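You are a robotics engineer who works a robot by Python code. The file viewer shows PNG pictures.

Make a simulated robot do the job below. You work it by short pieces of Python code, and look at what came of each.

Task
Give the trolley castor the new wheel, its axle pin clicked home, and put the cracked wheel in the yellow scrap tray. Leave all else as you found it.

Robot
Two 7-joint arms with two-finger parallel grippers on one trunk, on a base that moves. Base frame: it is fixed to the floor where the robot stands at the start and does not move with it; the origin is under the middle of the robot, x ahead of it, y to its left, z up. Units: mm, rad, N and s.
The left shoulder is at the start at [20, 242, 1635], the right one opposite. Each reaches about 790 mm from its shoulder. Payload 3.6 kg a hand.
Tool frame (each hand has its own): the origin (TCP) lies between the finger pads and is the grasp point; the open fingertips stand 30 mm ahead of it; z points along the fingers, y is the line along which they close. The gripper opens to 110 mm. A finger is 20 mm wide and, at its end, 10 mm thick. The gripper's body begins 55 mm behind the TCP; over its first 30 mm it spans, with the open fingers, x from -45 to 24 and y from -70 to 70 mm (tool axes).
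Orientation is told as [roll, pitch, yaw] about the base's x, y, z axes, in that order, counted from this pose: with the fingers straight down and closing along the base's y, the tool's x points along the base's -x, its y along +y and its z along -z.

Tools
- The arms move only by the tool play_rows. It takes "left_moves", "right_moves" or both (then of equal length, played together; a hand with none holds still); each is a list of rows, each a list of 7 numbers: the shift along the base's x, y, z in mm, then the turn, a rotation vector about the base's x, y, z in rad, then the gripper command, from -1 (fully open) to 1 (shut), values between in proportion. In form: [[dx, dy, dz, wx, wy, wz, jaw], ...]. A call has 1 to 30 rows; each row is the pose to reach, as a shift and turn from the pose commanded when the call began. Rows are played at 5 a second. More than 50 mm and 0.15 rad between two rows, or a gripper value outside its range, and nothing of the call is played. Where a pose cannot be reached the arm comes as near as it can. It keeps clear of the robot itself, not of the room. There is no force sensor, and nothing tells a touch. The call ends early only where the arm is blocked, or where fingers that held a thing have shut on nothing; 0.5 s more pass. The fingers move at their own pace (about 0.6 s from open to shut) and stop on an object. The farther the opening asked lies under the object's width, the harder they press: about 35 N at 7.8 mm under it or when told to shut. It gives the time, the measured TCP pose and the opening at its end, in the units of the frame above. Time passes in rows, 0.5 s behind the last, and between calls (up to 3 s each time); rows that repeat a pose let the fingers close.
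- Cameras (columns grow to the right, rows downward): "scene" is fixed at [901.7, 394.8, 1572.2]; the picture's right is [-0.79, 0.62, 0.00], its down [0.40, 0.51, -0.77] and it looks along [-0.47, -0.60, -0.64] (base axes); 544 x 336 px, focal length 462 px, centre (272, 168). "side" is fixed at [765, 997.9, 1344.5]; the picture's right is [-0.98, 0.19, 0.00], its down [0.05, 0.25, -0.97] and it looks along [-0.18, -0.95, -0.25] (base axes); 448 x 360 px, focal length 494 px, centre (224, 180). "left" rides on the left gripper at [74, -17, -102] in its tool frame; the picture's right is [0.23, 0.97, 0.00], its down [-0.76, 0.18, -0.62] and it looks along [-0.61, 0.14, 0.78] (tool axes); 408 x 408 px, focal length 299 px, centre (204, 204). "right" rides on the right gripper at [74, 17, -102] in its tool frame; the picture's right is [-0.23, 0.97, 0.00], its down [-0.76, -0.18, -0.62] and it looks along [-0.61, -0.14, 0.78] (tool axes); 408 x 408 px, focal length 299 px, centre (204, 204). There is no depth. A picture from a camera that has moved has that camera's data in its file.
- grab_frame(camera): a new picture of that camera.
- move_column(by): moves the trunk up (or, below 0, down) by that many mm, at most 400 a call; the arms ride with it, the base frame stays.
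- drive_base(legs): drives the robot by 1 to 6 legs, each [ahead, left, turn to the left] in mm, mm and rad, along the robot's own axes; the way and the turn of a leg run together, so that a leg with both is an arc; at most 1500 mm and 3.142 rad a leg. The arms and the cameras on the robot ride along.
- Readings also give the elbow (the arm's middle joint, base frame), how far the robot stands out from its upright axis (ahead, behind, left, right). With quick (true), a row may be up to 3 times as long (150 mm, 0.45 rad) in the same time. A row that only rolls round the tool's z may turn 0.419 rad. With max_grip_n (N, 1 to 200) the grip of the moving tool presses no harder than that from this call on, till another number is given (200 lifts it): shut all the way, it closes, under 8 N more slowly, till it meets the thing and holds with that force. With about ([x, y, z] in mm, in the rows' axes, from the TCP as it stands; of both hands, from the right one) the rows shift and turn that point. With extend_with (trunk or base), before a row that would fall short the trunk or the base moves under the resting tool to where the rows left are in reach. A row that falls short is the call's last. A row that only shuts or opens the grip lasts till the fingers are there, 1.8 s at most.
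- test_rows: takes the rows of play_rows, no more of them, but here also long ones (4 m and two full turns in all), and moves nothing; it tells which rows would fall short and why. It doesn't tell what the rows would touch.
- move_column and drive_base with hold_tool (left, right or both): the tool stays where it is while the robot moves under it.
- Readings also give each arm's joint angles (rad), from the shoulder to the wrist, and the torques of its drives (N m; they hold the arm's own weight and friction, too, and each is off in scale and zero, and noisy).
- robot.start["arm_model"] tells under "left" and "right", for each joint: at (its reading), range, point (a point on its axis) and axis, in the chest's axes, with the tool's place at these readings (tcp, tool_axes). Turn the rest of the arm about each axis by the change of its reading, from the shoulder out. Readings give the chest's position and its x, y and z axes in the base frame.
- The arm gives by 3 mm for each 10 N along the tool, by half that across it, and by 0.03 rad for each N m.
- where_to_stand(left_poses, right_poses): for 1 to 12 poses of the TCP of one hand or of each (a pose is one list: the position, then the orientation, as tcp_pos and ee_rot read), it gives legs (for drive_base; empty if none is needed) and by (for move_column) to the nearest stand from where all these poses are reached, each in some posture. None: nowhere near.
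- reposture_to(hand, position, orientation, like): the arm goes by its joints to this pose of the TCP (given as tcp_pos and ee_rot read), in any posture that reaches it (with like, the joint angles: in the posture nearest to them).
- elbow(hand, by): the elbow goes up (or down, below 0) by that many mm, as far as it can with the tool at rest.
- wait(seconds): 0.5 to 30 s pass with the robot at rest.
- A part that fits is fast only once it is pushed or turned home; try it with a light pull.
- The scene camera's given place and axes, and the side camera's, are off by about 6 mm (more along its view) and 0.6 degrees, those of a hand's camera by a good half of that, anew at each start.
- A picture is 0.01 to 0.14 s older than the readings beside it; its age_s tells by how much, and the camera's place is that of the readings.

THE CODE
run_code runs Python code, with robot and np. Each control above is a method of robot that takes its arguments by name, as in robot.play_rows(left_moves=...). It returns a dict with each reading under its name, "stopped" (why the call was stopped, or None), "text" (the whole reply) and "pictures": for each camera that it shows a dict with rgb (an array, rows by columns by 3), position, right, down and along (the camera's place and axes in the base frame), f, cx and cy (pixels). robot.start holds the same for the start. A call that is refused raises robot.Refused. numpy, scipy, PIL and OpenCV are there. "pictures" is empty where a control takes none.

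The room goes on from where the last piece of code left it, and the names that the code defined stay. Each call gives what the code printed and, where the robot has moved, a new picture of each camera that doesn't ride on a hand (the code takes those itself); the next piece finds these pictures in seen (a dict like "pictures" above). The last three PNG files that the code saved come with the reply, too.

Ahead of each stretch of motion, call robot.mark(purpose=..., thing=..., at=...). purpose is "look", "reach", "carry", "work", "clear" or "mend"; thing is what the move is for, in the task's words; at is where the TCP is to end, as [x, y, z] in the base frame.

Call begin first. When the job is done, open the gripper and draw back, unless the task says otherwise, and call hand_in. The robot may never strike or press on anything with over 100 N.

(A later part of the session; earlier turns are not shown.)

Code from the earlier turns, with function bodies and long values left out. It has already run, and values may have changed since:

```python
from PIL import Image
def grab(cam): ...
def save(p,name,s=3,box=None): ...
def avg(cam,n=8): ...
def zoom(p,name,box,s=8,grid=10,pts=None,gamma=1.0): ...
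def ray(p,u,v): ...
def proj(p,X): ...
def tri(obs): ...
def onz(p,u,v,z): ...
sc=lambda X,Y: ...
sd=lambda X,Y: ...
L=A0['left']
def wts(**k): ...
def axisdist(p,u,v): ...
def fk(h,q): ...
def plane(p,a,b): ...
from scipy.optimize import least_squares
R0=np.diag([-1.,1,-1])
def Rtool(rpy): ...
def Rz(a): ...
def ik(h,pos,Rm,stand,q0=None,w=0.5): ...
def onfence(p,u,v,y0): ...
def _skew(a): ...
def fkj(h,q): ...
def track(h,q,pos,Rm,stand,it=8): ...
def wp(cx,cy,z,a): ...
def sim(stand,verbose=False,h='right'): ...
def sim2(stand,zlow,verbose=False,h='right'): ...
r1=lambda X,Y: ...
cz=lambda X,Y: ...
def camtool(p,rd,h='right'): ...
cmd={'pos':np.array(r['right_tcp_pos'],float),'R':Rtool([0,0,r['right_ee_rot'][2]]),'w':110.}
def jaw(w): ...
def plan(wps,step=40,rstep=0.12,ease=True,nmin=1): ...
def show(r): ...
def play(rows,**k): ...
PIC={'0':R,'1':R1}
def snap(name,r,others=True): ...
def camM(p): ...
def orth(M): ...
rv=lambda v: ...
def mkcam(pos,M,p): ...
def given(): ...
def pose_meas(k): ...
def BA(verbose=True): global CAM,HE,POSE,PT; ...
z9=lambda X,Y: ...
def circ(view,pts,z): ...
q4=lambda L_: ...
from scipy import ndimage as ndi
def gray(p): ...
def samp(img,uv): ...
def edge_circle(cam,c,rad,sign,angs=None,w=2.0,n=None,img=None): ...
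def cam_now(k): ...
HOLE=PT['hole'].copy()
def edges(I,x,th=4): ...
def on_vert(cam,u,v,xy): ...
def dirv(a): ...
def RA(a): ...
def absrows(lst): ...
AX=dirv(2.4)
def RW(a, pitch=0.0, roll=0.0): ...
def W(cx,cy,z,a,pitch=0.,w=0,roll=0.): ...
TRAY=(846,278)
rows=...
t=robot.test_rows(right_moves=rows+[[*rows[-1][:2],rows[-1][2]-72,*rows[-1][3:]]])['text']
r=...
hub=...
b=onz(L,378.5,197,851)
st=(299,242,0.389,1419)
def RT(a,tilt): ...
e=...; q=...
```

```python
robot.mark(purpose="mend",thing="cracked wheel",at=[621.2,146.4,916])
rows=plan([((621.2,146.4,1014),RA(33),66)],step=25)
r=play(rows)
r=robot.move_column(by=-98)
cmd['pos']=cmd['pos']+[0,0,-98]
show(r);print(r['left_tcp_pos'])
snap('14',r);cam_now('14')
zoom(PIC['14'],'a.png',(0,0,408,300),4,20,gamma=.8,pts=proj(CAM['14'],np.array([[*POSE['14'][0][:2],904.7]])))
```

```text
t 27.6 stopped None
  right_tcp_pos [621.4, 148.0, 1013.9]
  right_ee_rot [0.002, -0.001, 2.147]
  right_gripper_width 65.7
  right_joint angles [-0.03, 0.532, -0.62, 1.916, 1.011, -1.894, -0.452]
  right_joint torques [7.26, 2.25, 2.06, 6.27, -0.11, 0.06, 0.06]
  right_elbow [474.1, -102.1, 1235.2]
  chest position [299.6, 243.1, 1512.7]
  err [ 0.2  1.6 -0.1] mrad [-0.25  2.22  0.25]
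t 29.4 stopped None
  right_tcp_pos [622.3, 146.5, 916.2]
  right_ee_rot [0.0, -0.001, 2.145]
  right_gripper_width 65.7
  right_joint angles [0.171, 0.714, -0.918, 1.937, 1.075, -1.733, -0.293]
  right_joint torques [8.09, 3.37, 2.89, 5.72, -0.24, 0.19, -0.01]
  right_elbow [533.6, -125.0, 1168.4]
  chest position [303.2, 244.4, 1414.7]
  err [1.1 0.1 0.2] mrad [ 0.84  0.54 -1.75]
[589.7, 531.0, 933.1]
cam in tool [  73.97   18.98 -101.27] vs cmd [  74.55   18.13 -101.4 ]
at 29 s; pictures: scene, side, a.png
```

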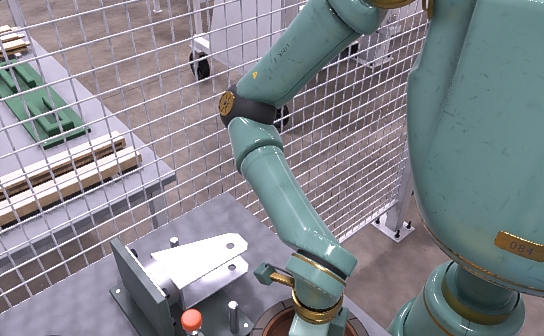

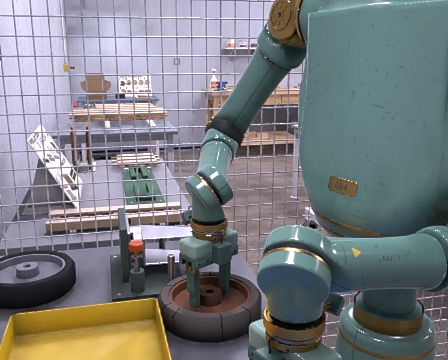

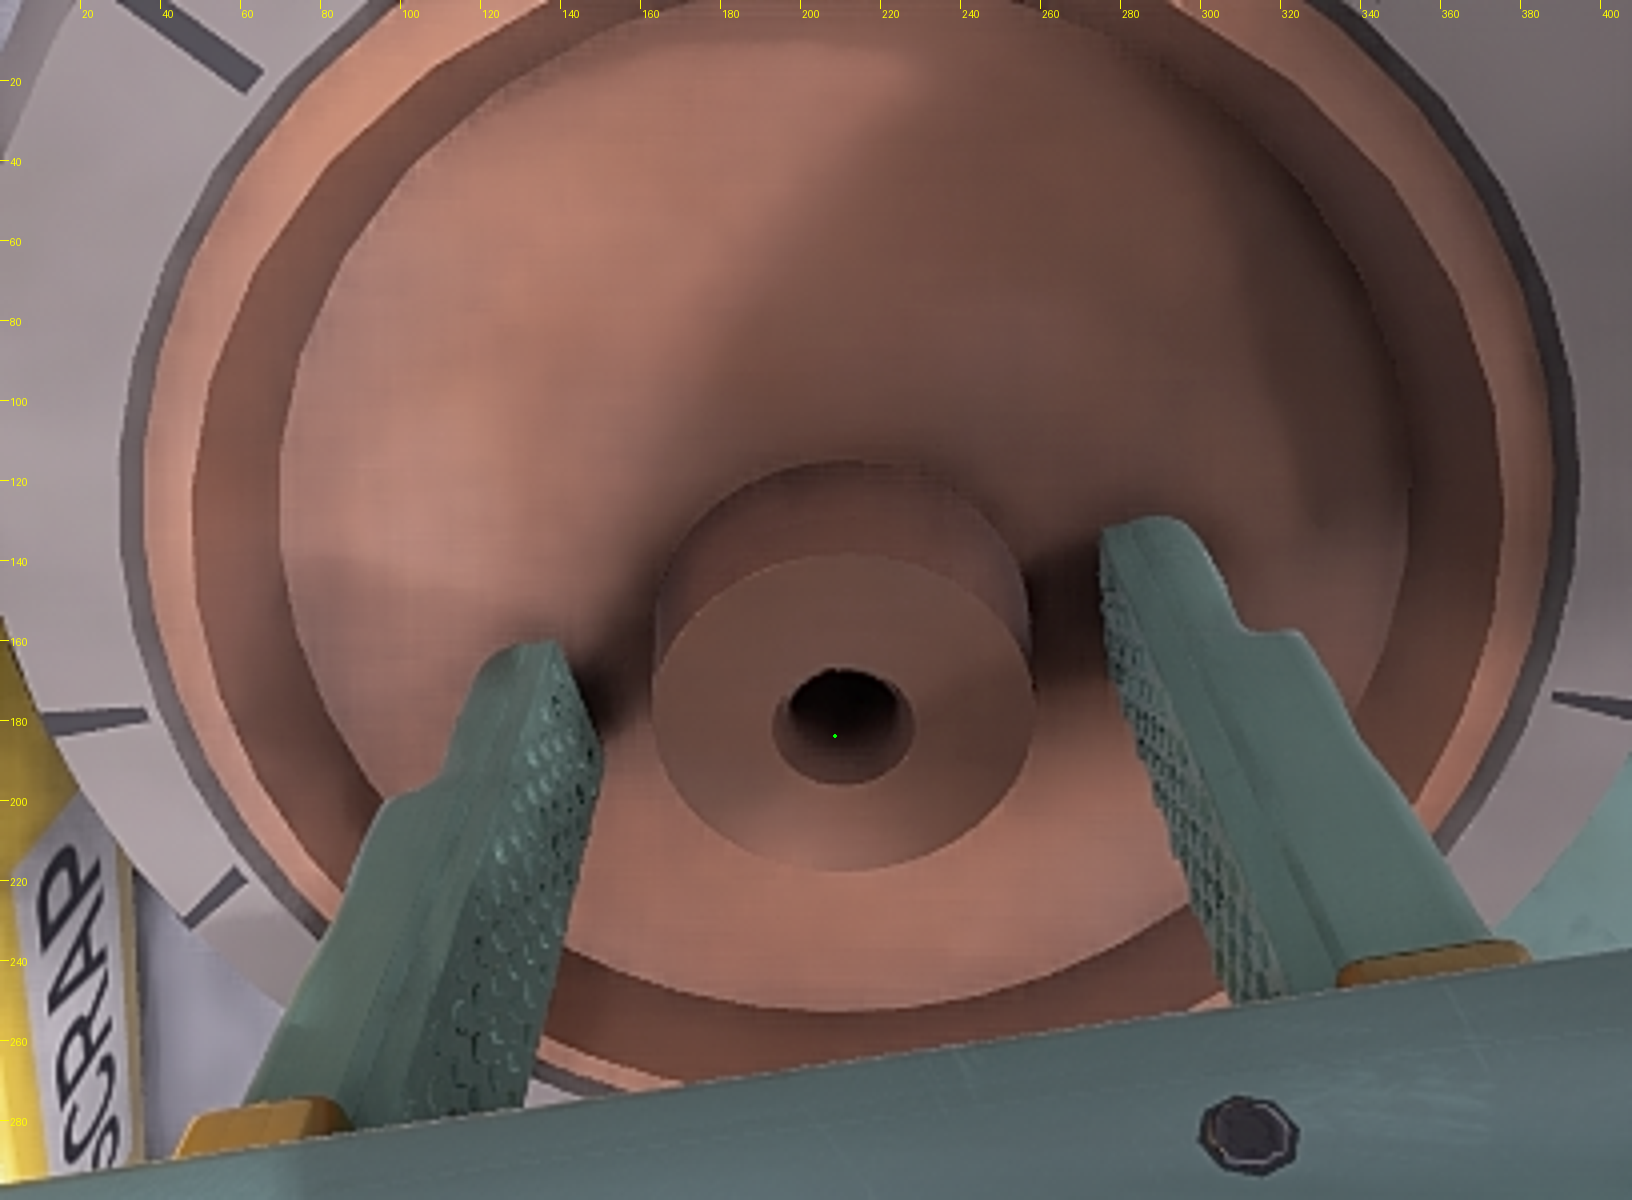

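```python
r=play([[-.3,-1,0,0,0,0,1]]*2)
snap('15',r,False);cam_now('15')
robot.mark(purpose="carry",thing="cracked wheel",at=[843,275,919])
r=play([[-.5,0,4,0,0,0,1],[-2,0,11,0,0,0,1],[-3,0,18,0,0,0,1]])
snap('16',r);cam_now('16')
im=np.hstack([PIC['15']['rgb'][:300],PIC['16']['rgb'][:300]]);Image.fromarray(im).resize((1632,600),Image.BICUBIC).save('a.png')
zoom(PIC['16sd'],'b.png',(110,210,290,360),7,10,gamma=.8)
```

```text
t 30.3 stopped None
  right_tcp_pos [622.1, 146.2, 915.9]
  right_ee_rot [0.002, -0.001, 2.147]
  right_gripper_width 45.0
  right_joint angles [0.169, 0.716, -0.918, 1.937, 1.075, -1.731, -0.297]
  right_joint torques [9.29, 5.64, 3.67, 5.16, -0.61, -0.44, 0.05]
  right_elbow [537.0, -123.0, 1170.9]
  chest position [303.0, 244.7, 1414.6]
  err [ 1.2  0.8 -0.1] mrad [-0.25  2.22  0.25]
cam in tool [  74.07   19.3  -101.24] vs cmd [  74.16   17.64 -101.1 ]
t 31.4 stopped None
  right_tcp_pos [618.4, 145.0, 934.9]
  right_ee_rot [0.004, -0.001, 2.147]
  right_gripper_width 45.0
  right_joint angles [0.175, 0.74, -0.913, 2.005, 1.119, -1.792, -0.243]
  right_joint torques [12.28, 3.73, 5.11, 8.79, -0.16, 0.21, -0.01]
  right_elbow [536.7, -127.7, 1173.1]
  chest position [306.1, 244.8, 1413.7]
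  err [ 0.5 -0.4  0.9] mrad [-1.34  3.9   0.25]
cam in tool [  76.69   18.22 -100.3 ] vs cmd [  77.4   17.6 -101.2]
at 31 s; pictures: scene, side, a.png, b.png
```

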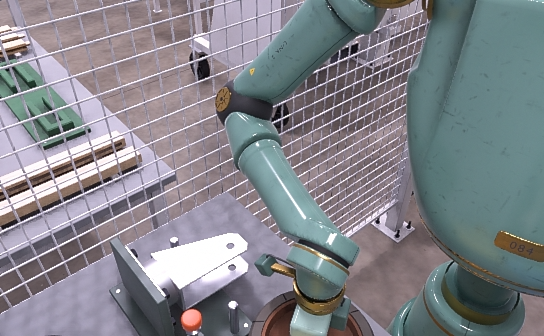

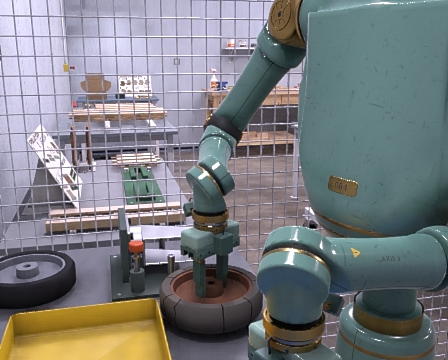

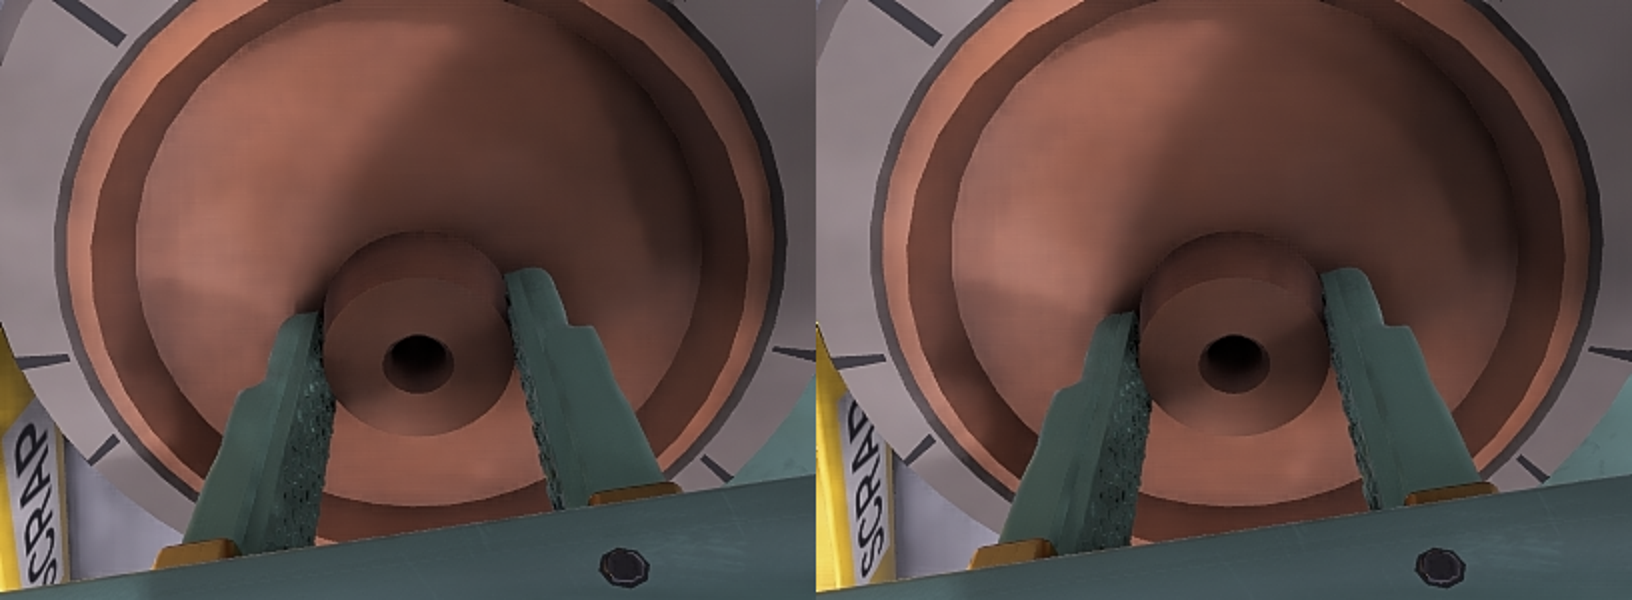

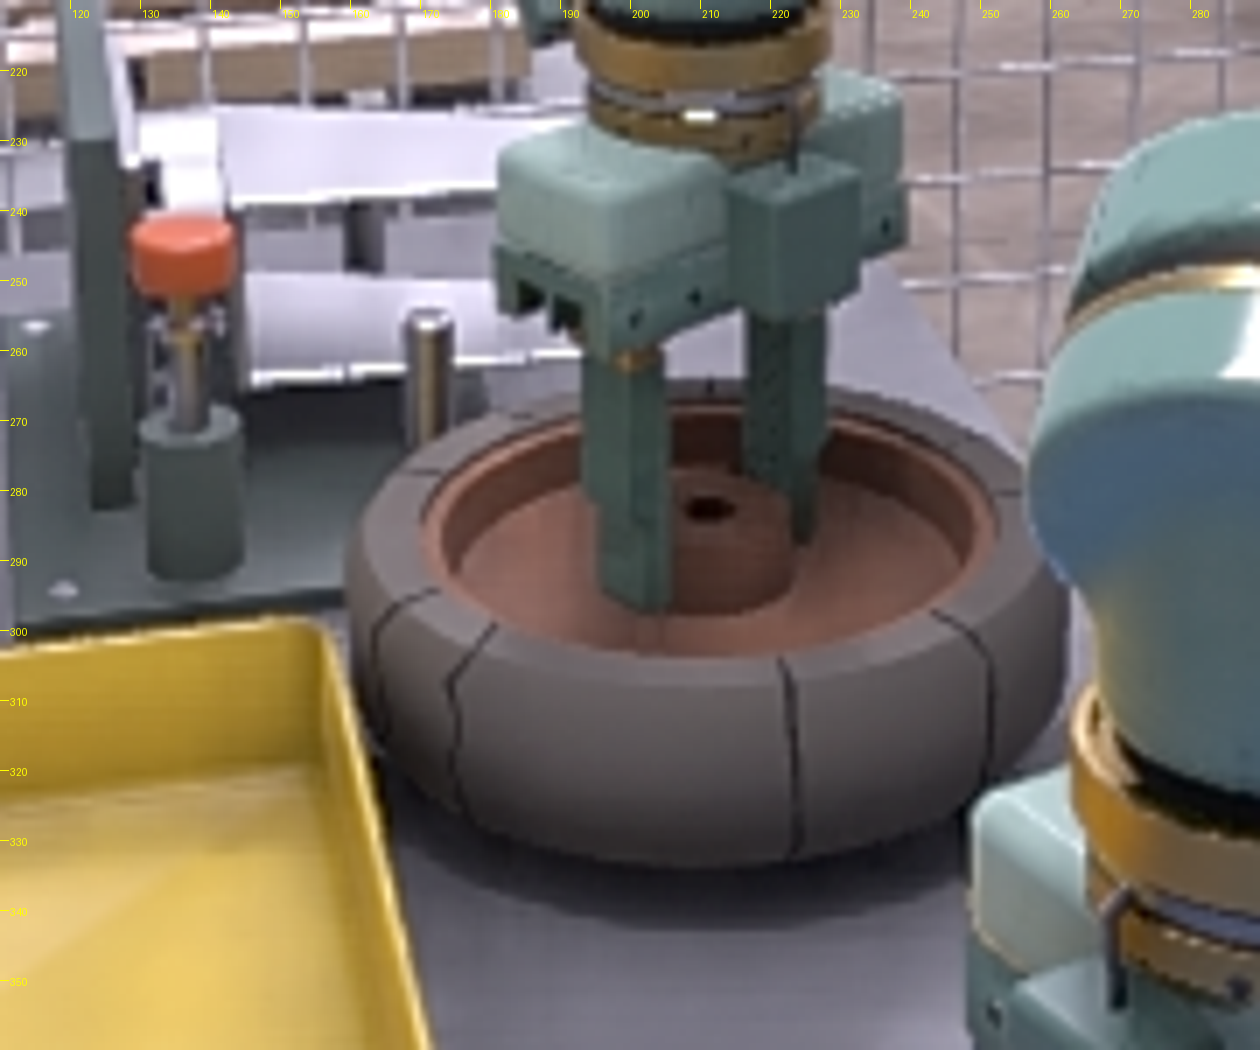

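```python
Rk=RA(33)
rows=plan([((620,147,972),Rk,0),((650,164,988),Rk,0),((815,259,988),Rk,0),((842,274.5,968),Rk,0),((843,275,921),Rk,0)],step=24)
rows.append(rows[-1][:2]+[rows[-1][2]-2.7]+rows[-1][3:])
print(np.array(rows)[:,:3]+cmd['pos']);t=robot.test_rows(right_moves=rows)['text'];print(t)
if t.startswith('every'):
    r=play(rows)
    snap('17',r);cam_now('17')
    zoom(PIC['17'],'a.png',(0,0,408,300),3,20,gamma=.8)
    zoom(PIC['17sd'],'b.png',(0,190,230,360),6,10,gamma=.8)
```

```text
[[618.1  145.56 947.77]
 [619.57 146.68 969.15]
 [630.73 153.16 982.36]
 [652.08 165.19 988.  ]
 [671.   176.   988.  ]
 [690.63 187.27 988.  ]
 [710.69 198.83 988.  ]
 [730.95 210.51 988.  ]
 [751.13 222.16 988.  ]
 [770.97 233.63 988.  ]
 [790.23 244.74 988.  ]
 [808.62 255.33 988.  ]
 [828.08 266.52 983.66]
 [841.99 274.5  968.12]
 [842.73 274.86 949.03]
 [842.97 274.99 930.6 ]
 [843.   275.   921.  ]
 [843.   275.   918.3 ]]
every row is in reach
t 35.4 stopped None
  right_tcp_pos [843.6, 275.9, 920.6]
  right_ee_rot [0.002, -0.001, 2.147]
  right_gripper_width 45.0
  right_joint angles [0.799, 0.159, -0.853, 0.747, 1.134, -1.56, -0.881]
  right_joint torques [25.89, -0.57, 3.19, 6.66, -0.23, 0.04, 0.1]
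  right_elbow [639.4, 91.9, 1212.0]
  chest position [306.3, 244.7, 1416.6]
  err [0.6 0.9 2.3] mrad [-0.25  2.22  0.25]
cam in tool [  74.7    18.51 -101.24] vs cmd [  74.38   17.3  -103.5 ]
at 35 s; pictures: scene, side, a.png, b.png
```

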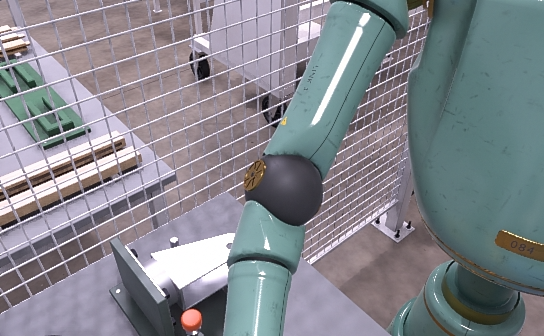

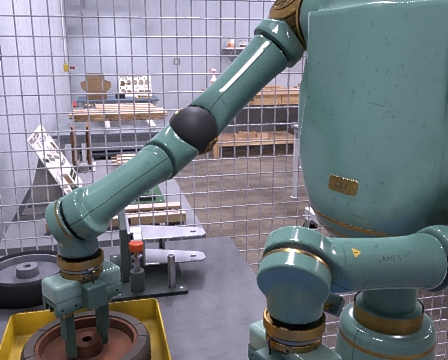

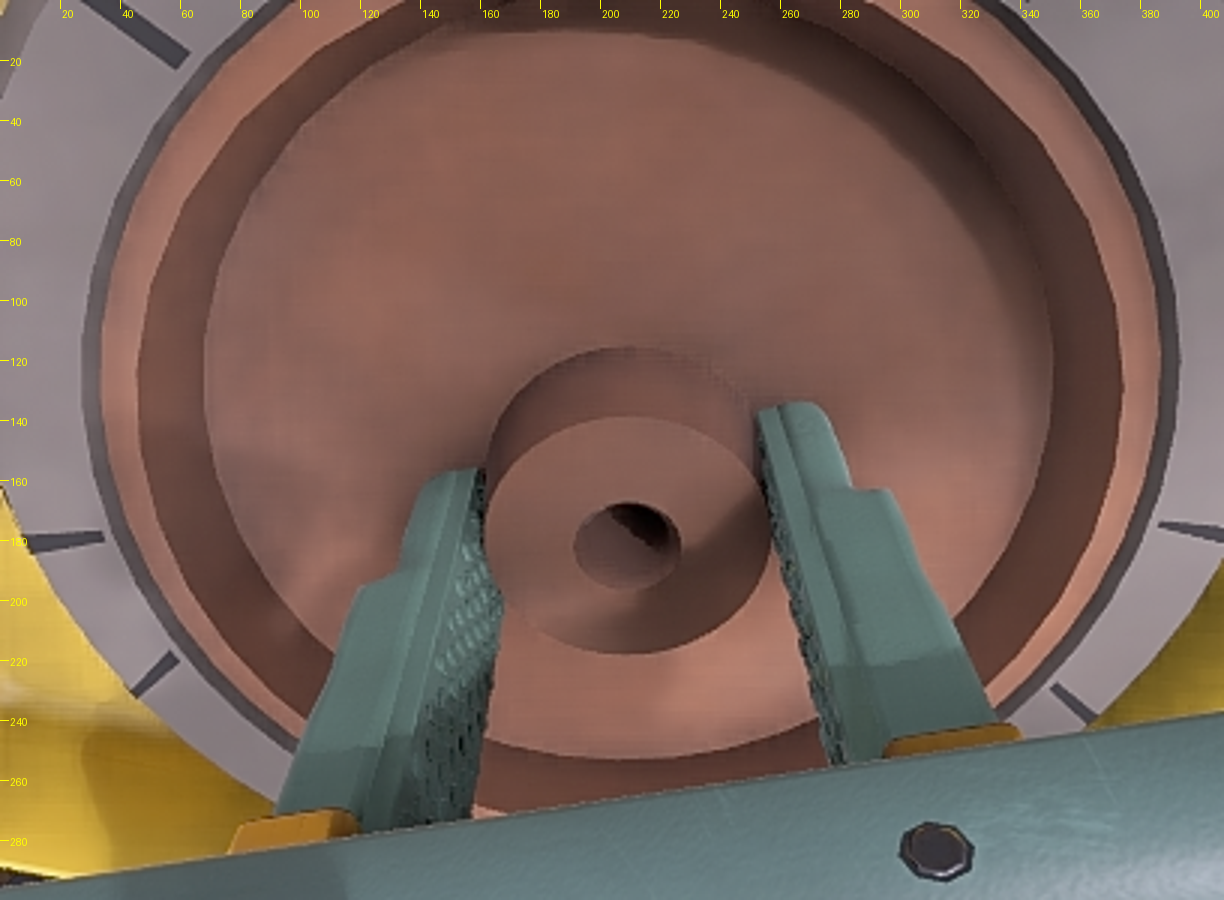

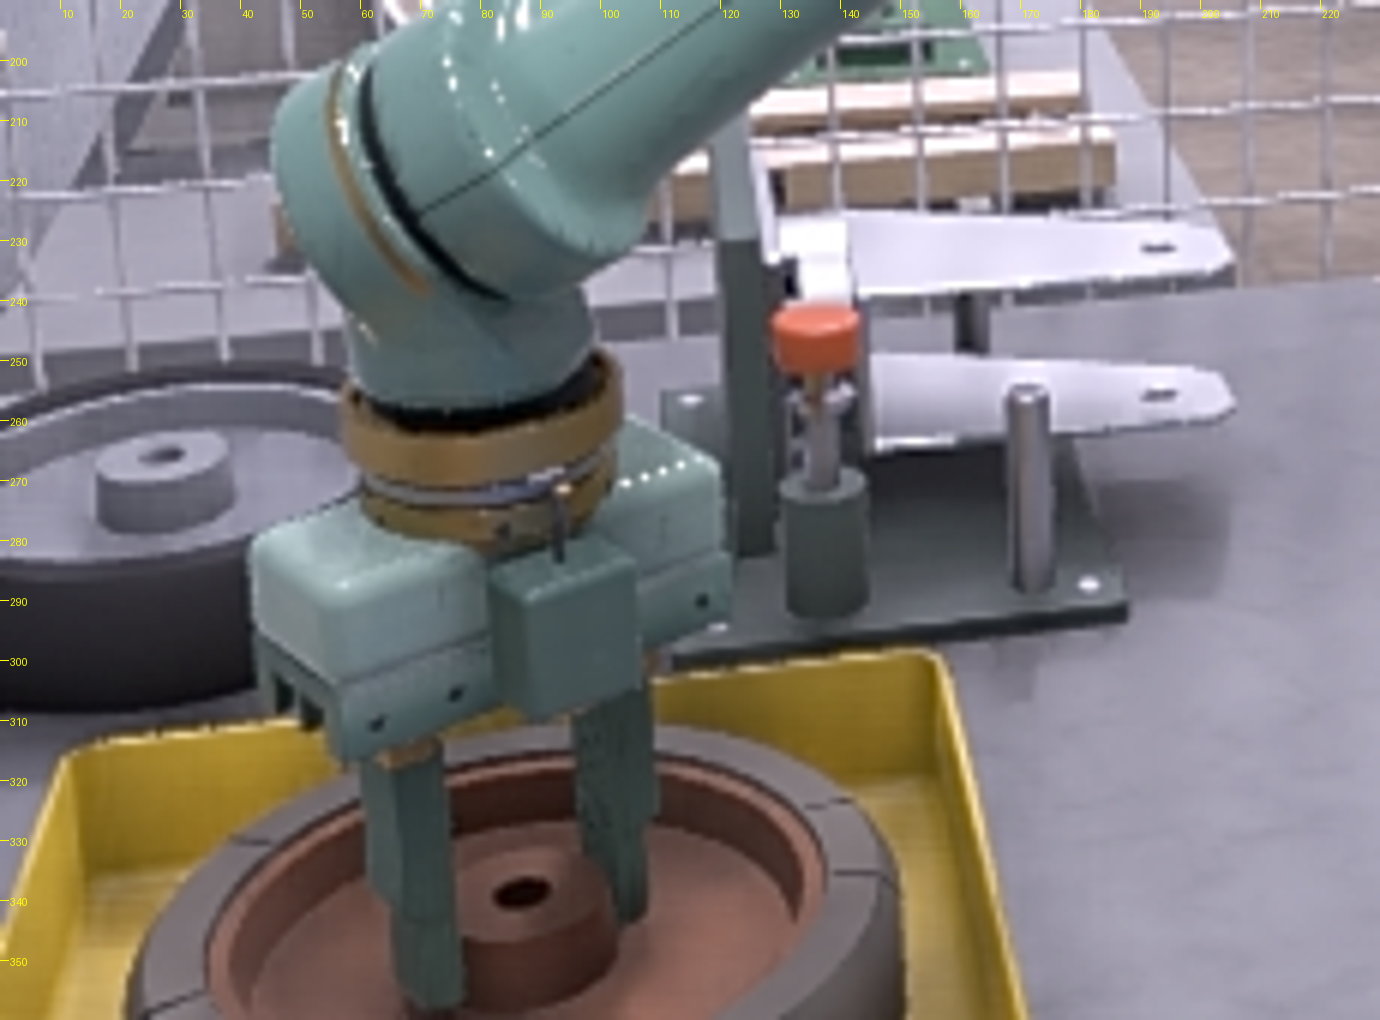

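```python
# hub protrusion from picture 14
top=circ('14',q4([(651,710),(700,605),(845,552),(990,605),(1035,710),(980,830),(843,872),(700,825)]),904.7);print('top',top)
for z in (881,882.7,884.5): print(z,circ('14',q4([(656,610),(690,530),(760,478),(845,460),(930,478),(1000,535),(1028,610)]),z))
NEW=np.array([987.5,-49,904.8]);TILT=35;RH=RT(2.4,TILT)
def hubgrip(hubtop): # TCP for a hub whose top centre is given
    return np.array(hubtop)+2*AX+[0,0,-22+8.2]-30*RH[:,2]
pre=hubgrip(NEW)+[0,0,48]-10*AX
robot.mark(purpose="clear",thing="cracked wheel",at=[843,275,955])
r=play([[0,0,1,0,0,0,jaw(66)],[0,0,8,0,0,0,jaw(66)],[0,0,26,0,0,0,jaw(66)],[1,-3,40,0,0,0,jaw(66)]])
snap('18',r);cam_now('18')
robot.mark(purpose="reach",thing="new wheel",at=hubgrip(NEW).tolist())
rows=plan([(pre,RH,66)],step=35,rstep=.14)
t=robot.test_rows(right_moves=rows+absrows([(hubgrip(NEW),RH,66)]))['text'];print(len(rows),t,pre)
if t.startswith('every'):
    r=play(rows)
    snap('19',r);cam_now('19')
    zoom(PIC['18'],'c.png',(0,0,408,300),2,20,gamma=.8)
    zoom(PIC['19'],'a.png',(0,0,408,300),4,20,gamma=.8,pts=[proj(CAM['19'],NEW)])
    zoom(PIC['19sd'],'b.png',(0,150,230,360),6,10,gamma=.8)
```

```text
top (array([620.88, 144.93,  21.92]), np.float64(0.41))
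881 (array([620.  , 146.9 ,  24.19]), np.float64(0.06))
882.7 (array([620.38, 145.98,  23.89]), np.float64(0.06))
884.5 (array([620.77, 145.01,  23.57]), np.float64(0.06))
t 36.6 stopped None
  right_tcp_pos [846.1, 272.4, 959.5]
  right_ee_rot [0.0, -0.001, 2.147]
  right_gripper_width 66.6
  right_joint angles [0.791, 0.222, -0.819, 0.934, 1.203, -1.735, -0.761]
  right_joint torques [22.53, -1.25, 2.77, 5.22, -0.05, 0.12, -0.01]
  right_elbow [642.0, 72.0, 1209.4]
  chest position [305.2, 243.5, 1415.4]
  err [2.1 0.4 1.2] mrad [0.84 0.54 0.25]
cam in tool [ 74.4   18.95 -99.47] vs cmd [  75.32   16.96 -100.6 ]
17 every row is in reach [962.31 -50.06 963.57]
t 40.6 stopped None
  right_tcp_pos [962.3, -49.2, 961.9]
  right_ee_rot [0.002, -0.61, 0.039]
  right_gripper_width 66.6
  right_joint angles [0.311, 0.67, -0.19, 1.143, 0.784, -0.958, 0.559]
  right_joint torques [14.28, 9.78, 3.57, 6.08, -0.31, 0.61, 0.05]
  right_elbow [575.6, -106.6, 1184.0]
  chest position [304.3, 244.3, 1413.7]
  err [-0.01  0.86 -1.67] mrad [ 1.6   0.93 -1.74]
cam in tool [  73.98   15.72 -100.6 ] vs cmd [ 74.8   16.72 -99.28]
at 41 s; pictures: scene, side, c.png, a.png, b.png
```

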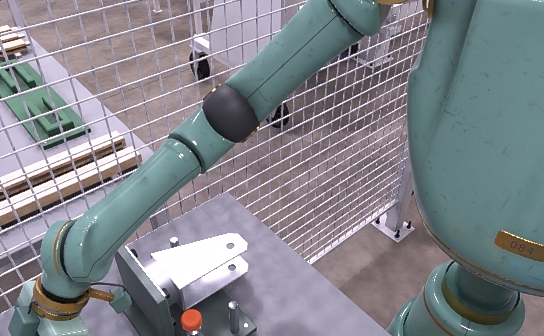

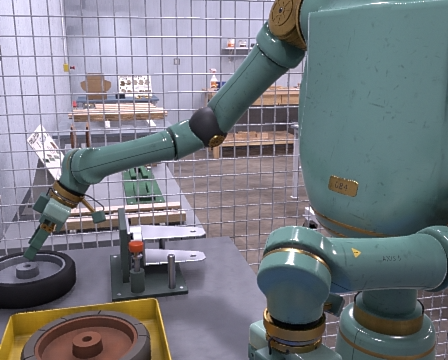

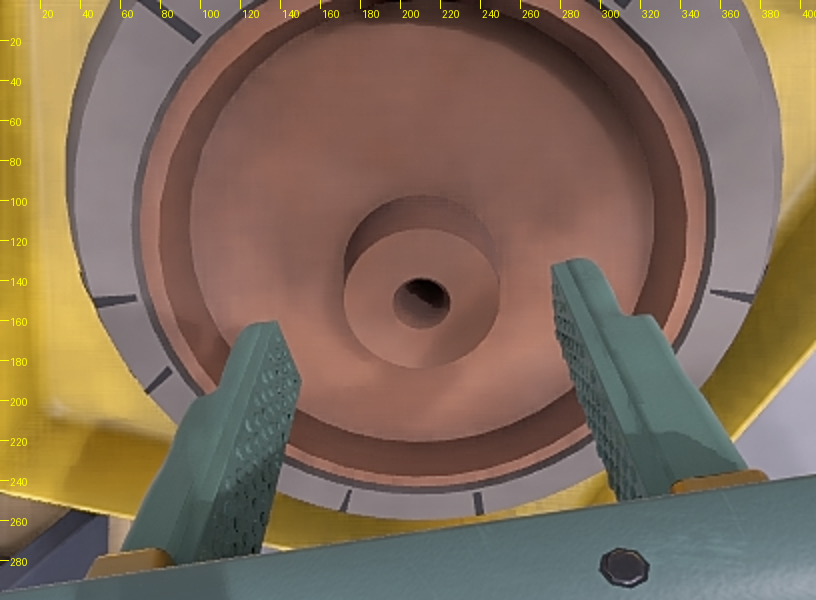

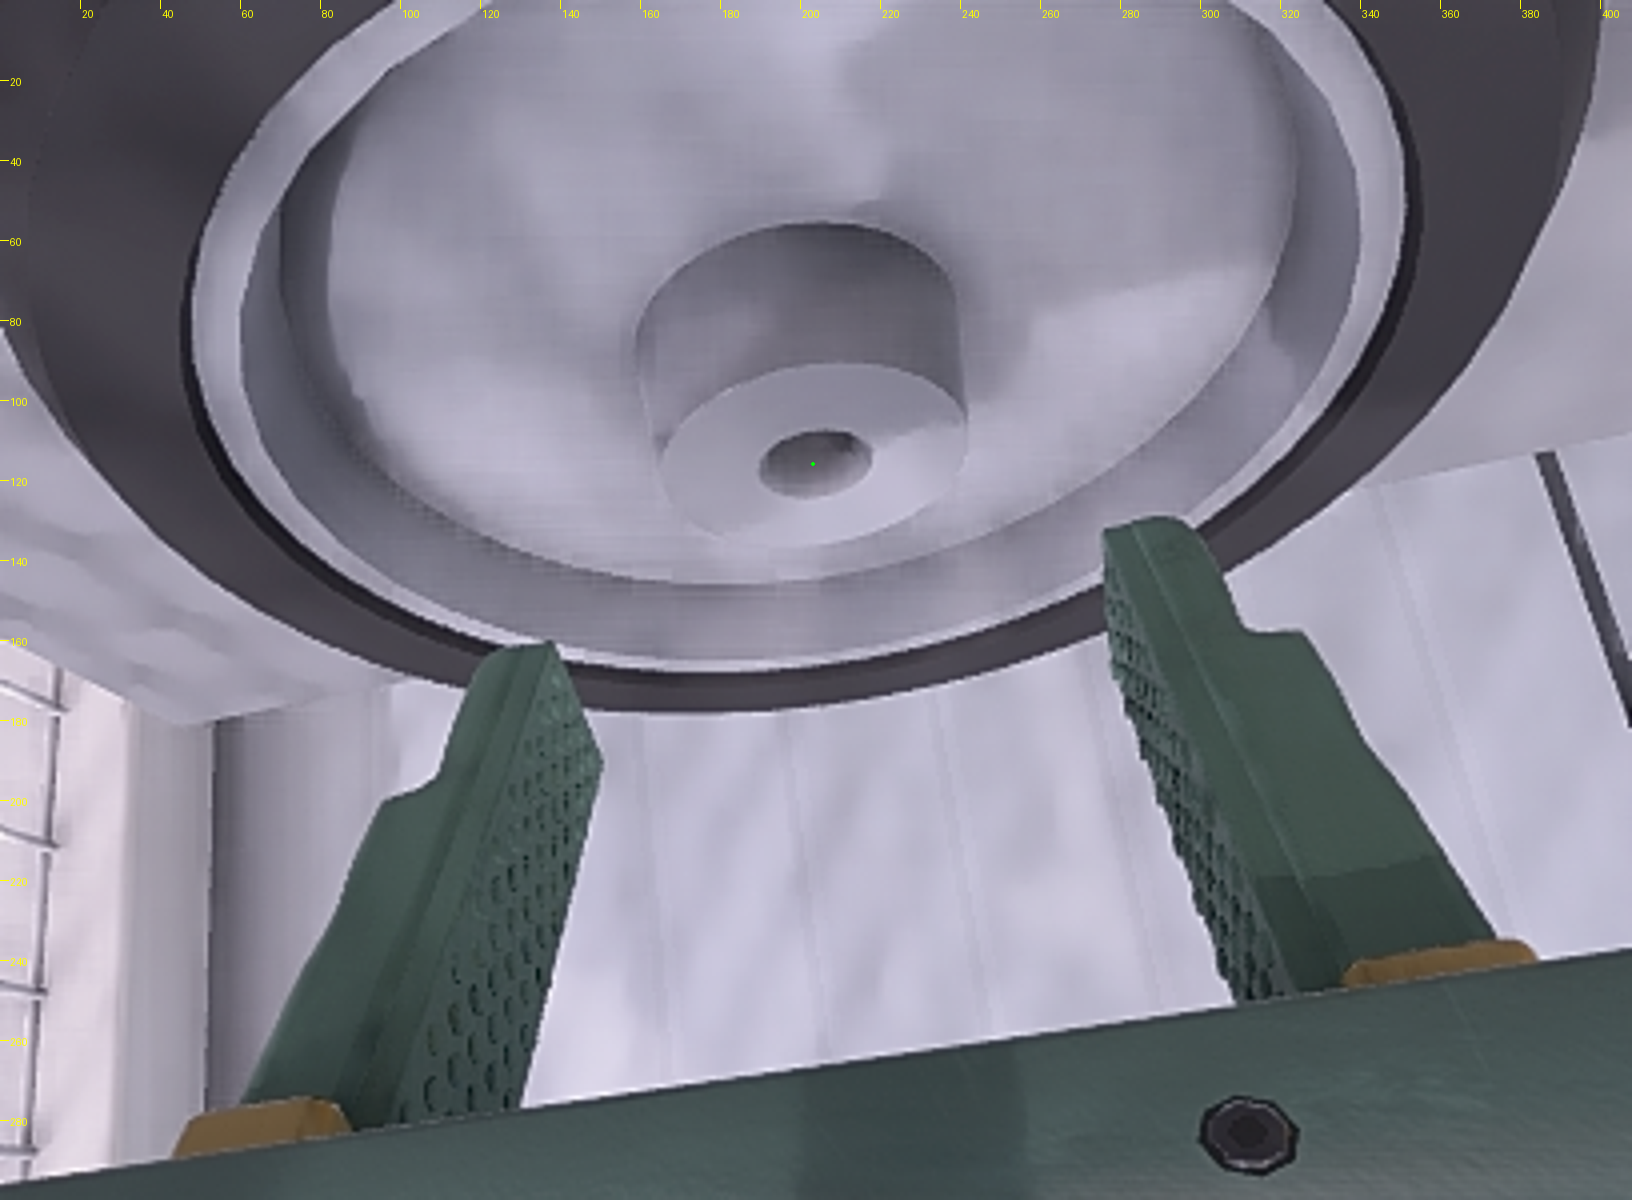

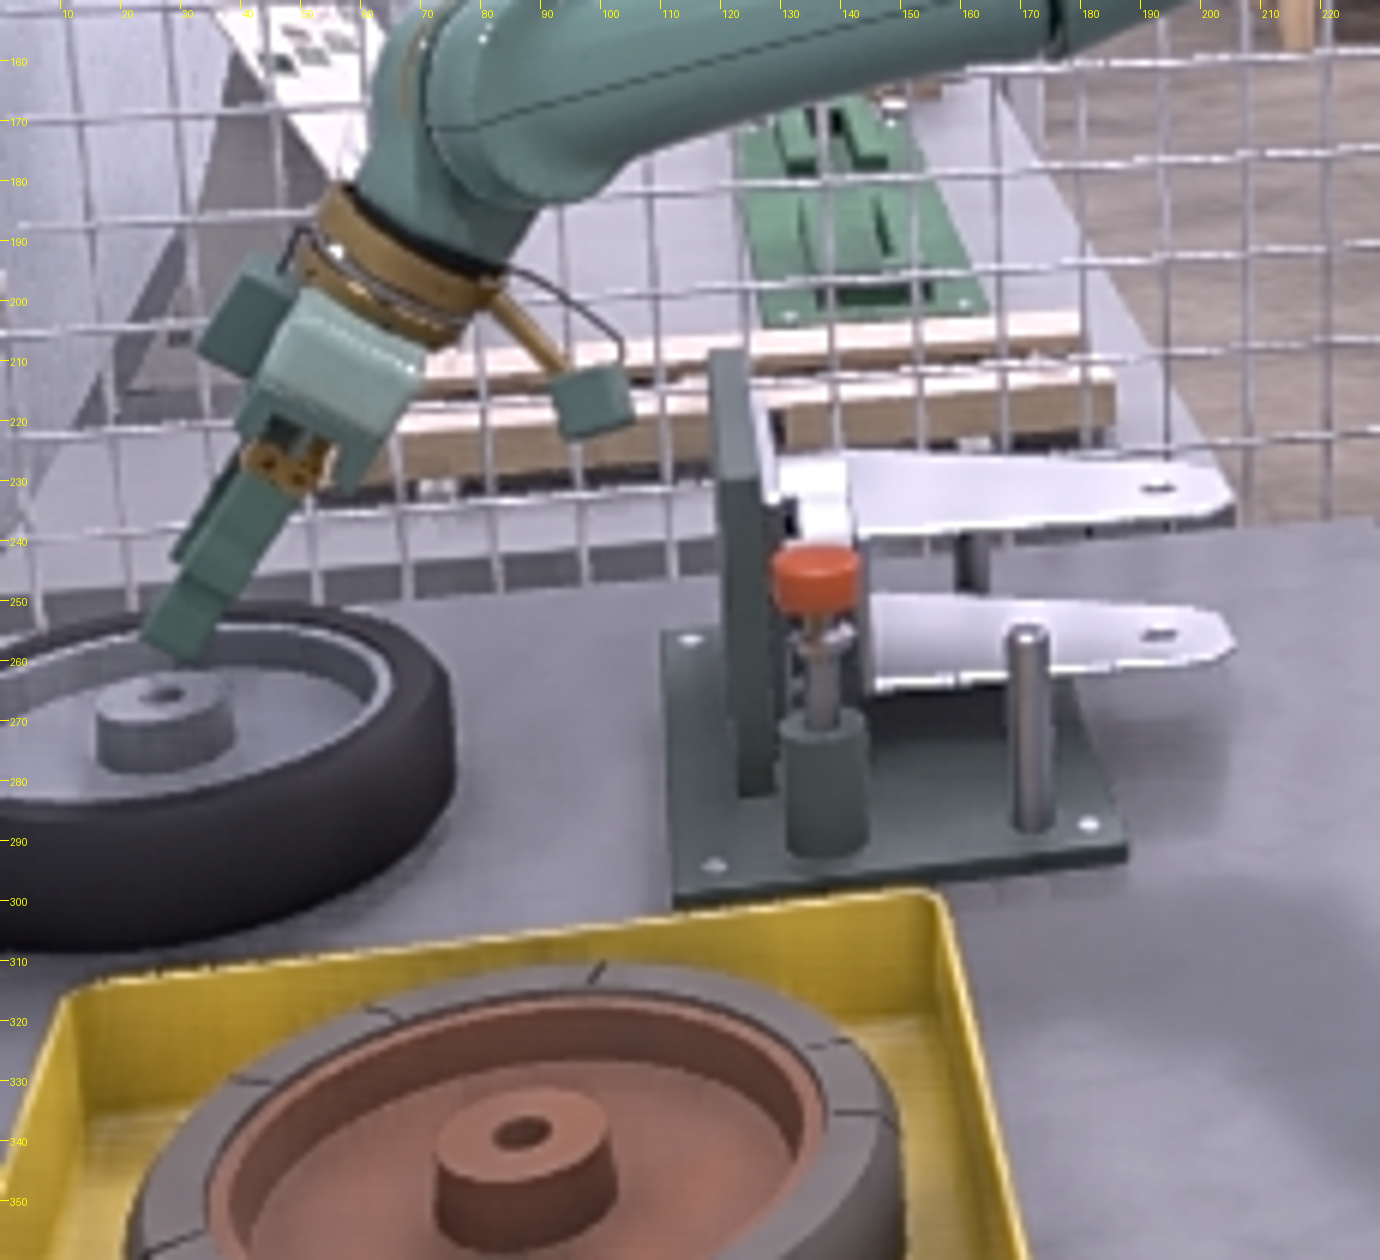

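```python
def fingermask(p):
    a=np.asarray(p['rgb']).astype(float);m=(a[...,1]>a[...,0]+6)&(a[...,1]>a[...,2]-4)
    yy,xx=np.mgrid[:408,:408];m|=yy>296-xx*59/408-3
    return ndi.binary_dilation(m,iterations=5)
def valid(p,uv):
    m=fingermask(p);u=uv[:,0];v=uv[:,1];ok=(u>4)&(u<404)&(v>4)&(v<404)
    ok[ok]&=~m[v[ok].astype(int),u[ok].astype(int)];return ok
def rcirc(view,pts,z):
    X=np.array([onz(CAM[view],u,v,z) for u,v in pts])[:,:2]
    s=least_squares(lambda p:np.linalg.norm(X-p[:2],axis=1)-p[2],np.r_[X.mean(0),50],loss='soft_l1',f_scale=.2);return s.x,np.median(np.abs(s.fun)).round(2)
for v,c in [('13',[621.1,146.4,904.7]),('14',[620.9,145,904.7]),('19',NEW)]:
    c=np.array(c,float);e=edge_circle(CAM[v],c+[0,0,-3],77.3,-1,np.arange(0,360,4),w=2);e=e[valid(PIC[v],e)]
    for dz in (-2,-3,-4,-5): print(v,dz,len(e),*rcirc(v,e,c[2]+dz))
hubpts=q4([(659,462),(690,412),(760,375),(850,362),(925,378),(966,420),(950,475),(880,525),(780,549),(700,532)])
basepts=q4([(636,345),(665,285),(730,240),(820,221),(900,238),(948,280)])
for z in (904,904.8,905.6): print(z,'top',*circ('19',hubpts,z))
for z in (883,884,885): print(z,'base',*circ('19',basepts,z),'floor',*circ('19',q4([(281,280),(330,430),(470,535),(700,585),(950,545),(1150,440),(1270,290),(1297,160)]),z))
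```

```text
13 -2 60 [620.91 145.48  77.39] 0.07
13 -3 60 [620.97 145.93  77.79] 0.07
13 -4 60 [621.03 146.39  78.18] 0.07
13 -5 60 [621.1  146.85  78.58] 0.08
14 -2 41 [621.57 143.14  75.35] 0.07
14 -3 41 [621.32 143.75  76.01] 0.07
14 -4 41 [621.07 144.36  76.67] 0.07
14 -5 41 [620.83 144.97  77.33] 0.07
19 -2 64 [984.5  -48.57  75.84] 0.17
19 -3 64 [985.96 -48.67  76.61] 0.18
19 -4 64 [987.42 -48.76  77.39] 0.18
19 -5 64 [988.88 -48.85  78.16] 0.18
904 top [989.02 -49.33  21.97] 0.84
904.8 top [987.8  -49.24  21.79] 0.83
905.6 top [986.58 -49.16  21.6 ] 0.82
883 base [990.24 -48.74  23.74] 0.17 floor [990.88 -49.41  70.75] 1.1
884 base [988.98 -48.66  23.54] 0.17 floor [989.61 -49.32  70.15] 1.09
885 base [987.72 -48.58  23.34] 0.17 floor [988.35 -49.24  69.54] 1.08
at 41 s; pictures: none, as the robot has not moved
```

```python
NEW=np.array([987.5,-48.9,904.8])
def hubgrip(hubtop): return np.array(hubtop)+[0,0,-20+8.2]-30*RH[:,2]
g=hubgrip(NEW)+[0,-.5,.7]
robot.mark(purpose="reach",thing="new wheel",at=g.tolist())
rows=plan([(g,RH,56)],step=17)
rows+=[rows[-1][:6]+[1.0]]*2
r=play(rows)
snap('20',r);cam_now('20')
zoom(PIC['20'],'a.png',(0,0,408,300),4,20,gamma=.8,pts=[proj(CAM['20'],NEW)])
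zoom(PIC['20sd'],'b.png',(0,190,150,320),9,10,gamma=.8)
```

```text
t 42.8 stopped None
  right_tcp_pos [971.7, -49.0, 918.0]
  right_ee_rot [0.003, -0.606, 0.042]
  right_gripper_width 45.3
  right_joint angles [0.414, 0.599, -0.246, 0.869, 0.766, -0.766, 0.391]
  right_joint torques [16.75, 10.9, 3.59, 6.12, -0.38, 0.88, 0.11]
  right_elbow [597.2, -79.9, 1185.8]
  chest position [304.4, 244.3, 1413.6]
  err [ 1.39  1.12 -0.27] mrad [2.26 4.96 1.83]
cam in tool [ 75.15  17.29 -99.72] vs cmd [ 73.64  18.04 -99.08]
at 43 s; pictures: scene, side, a.png, b.png
```

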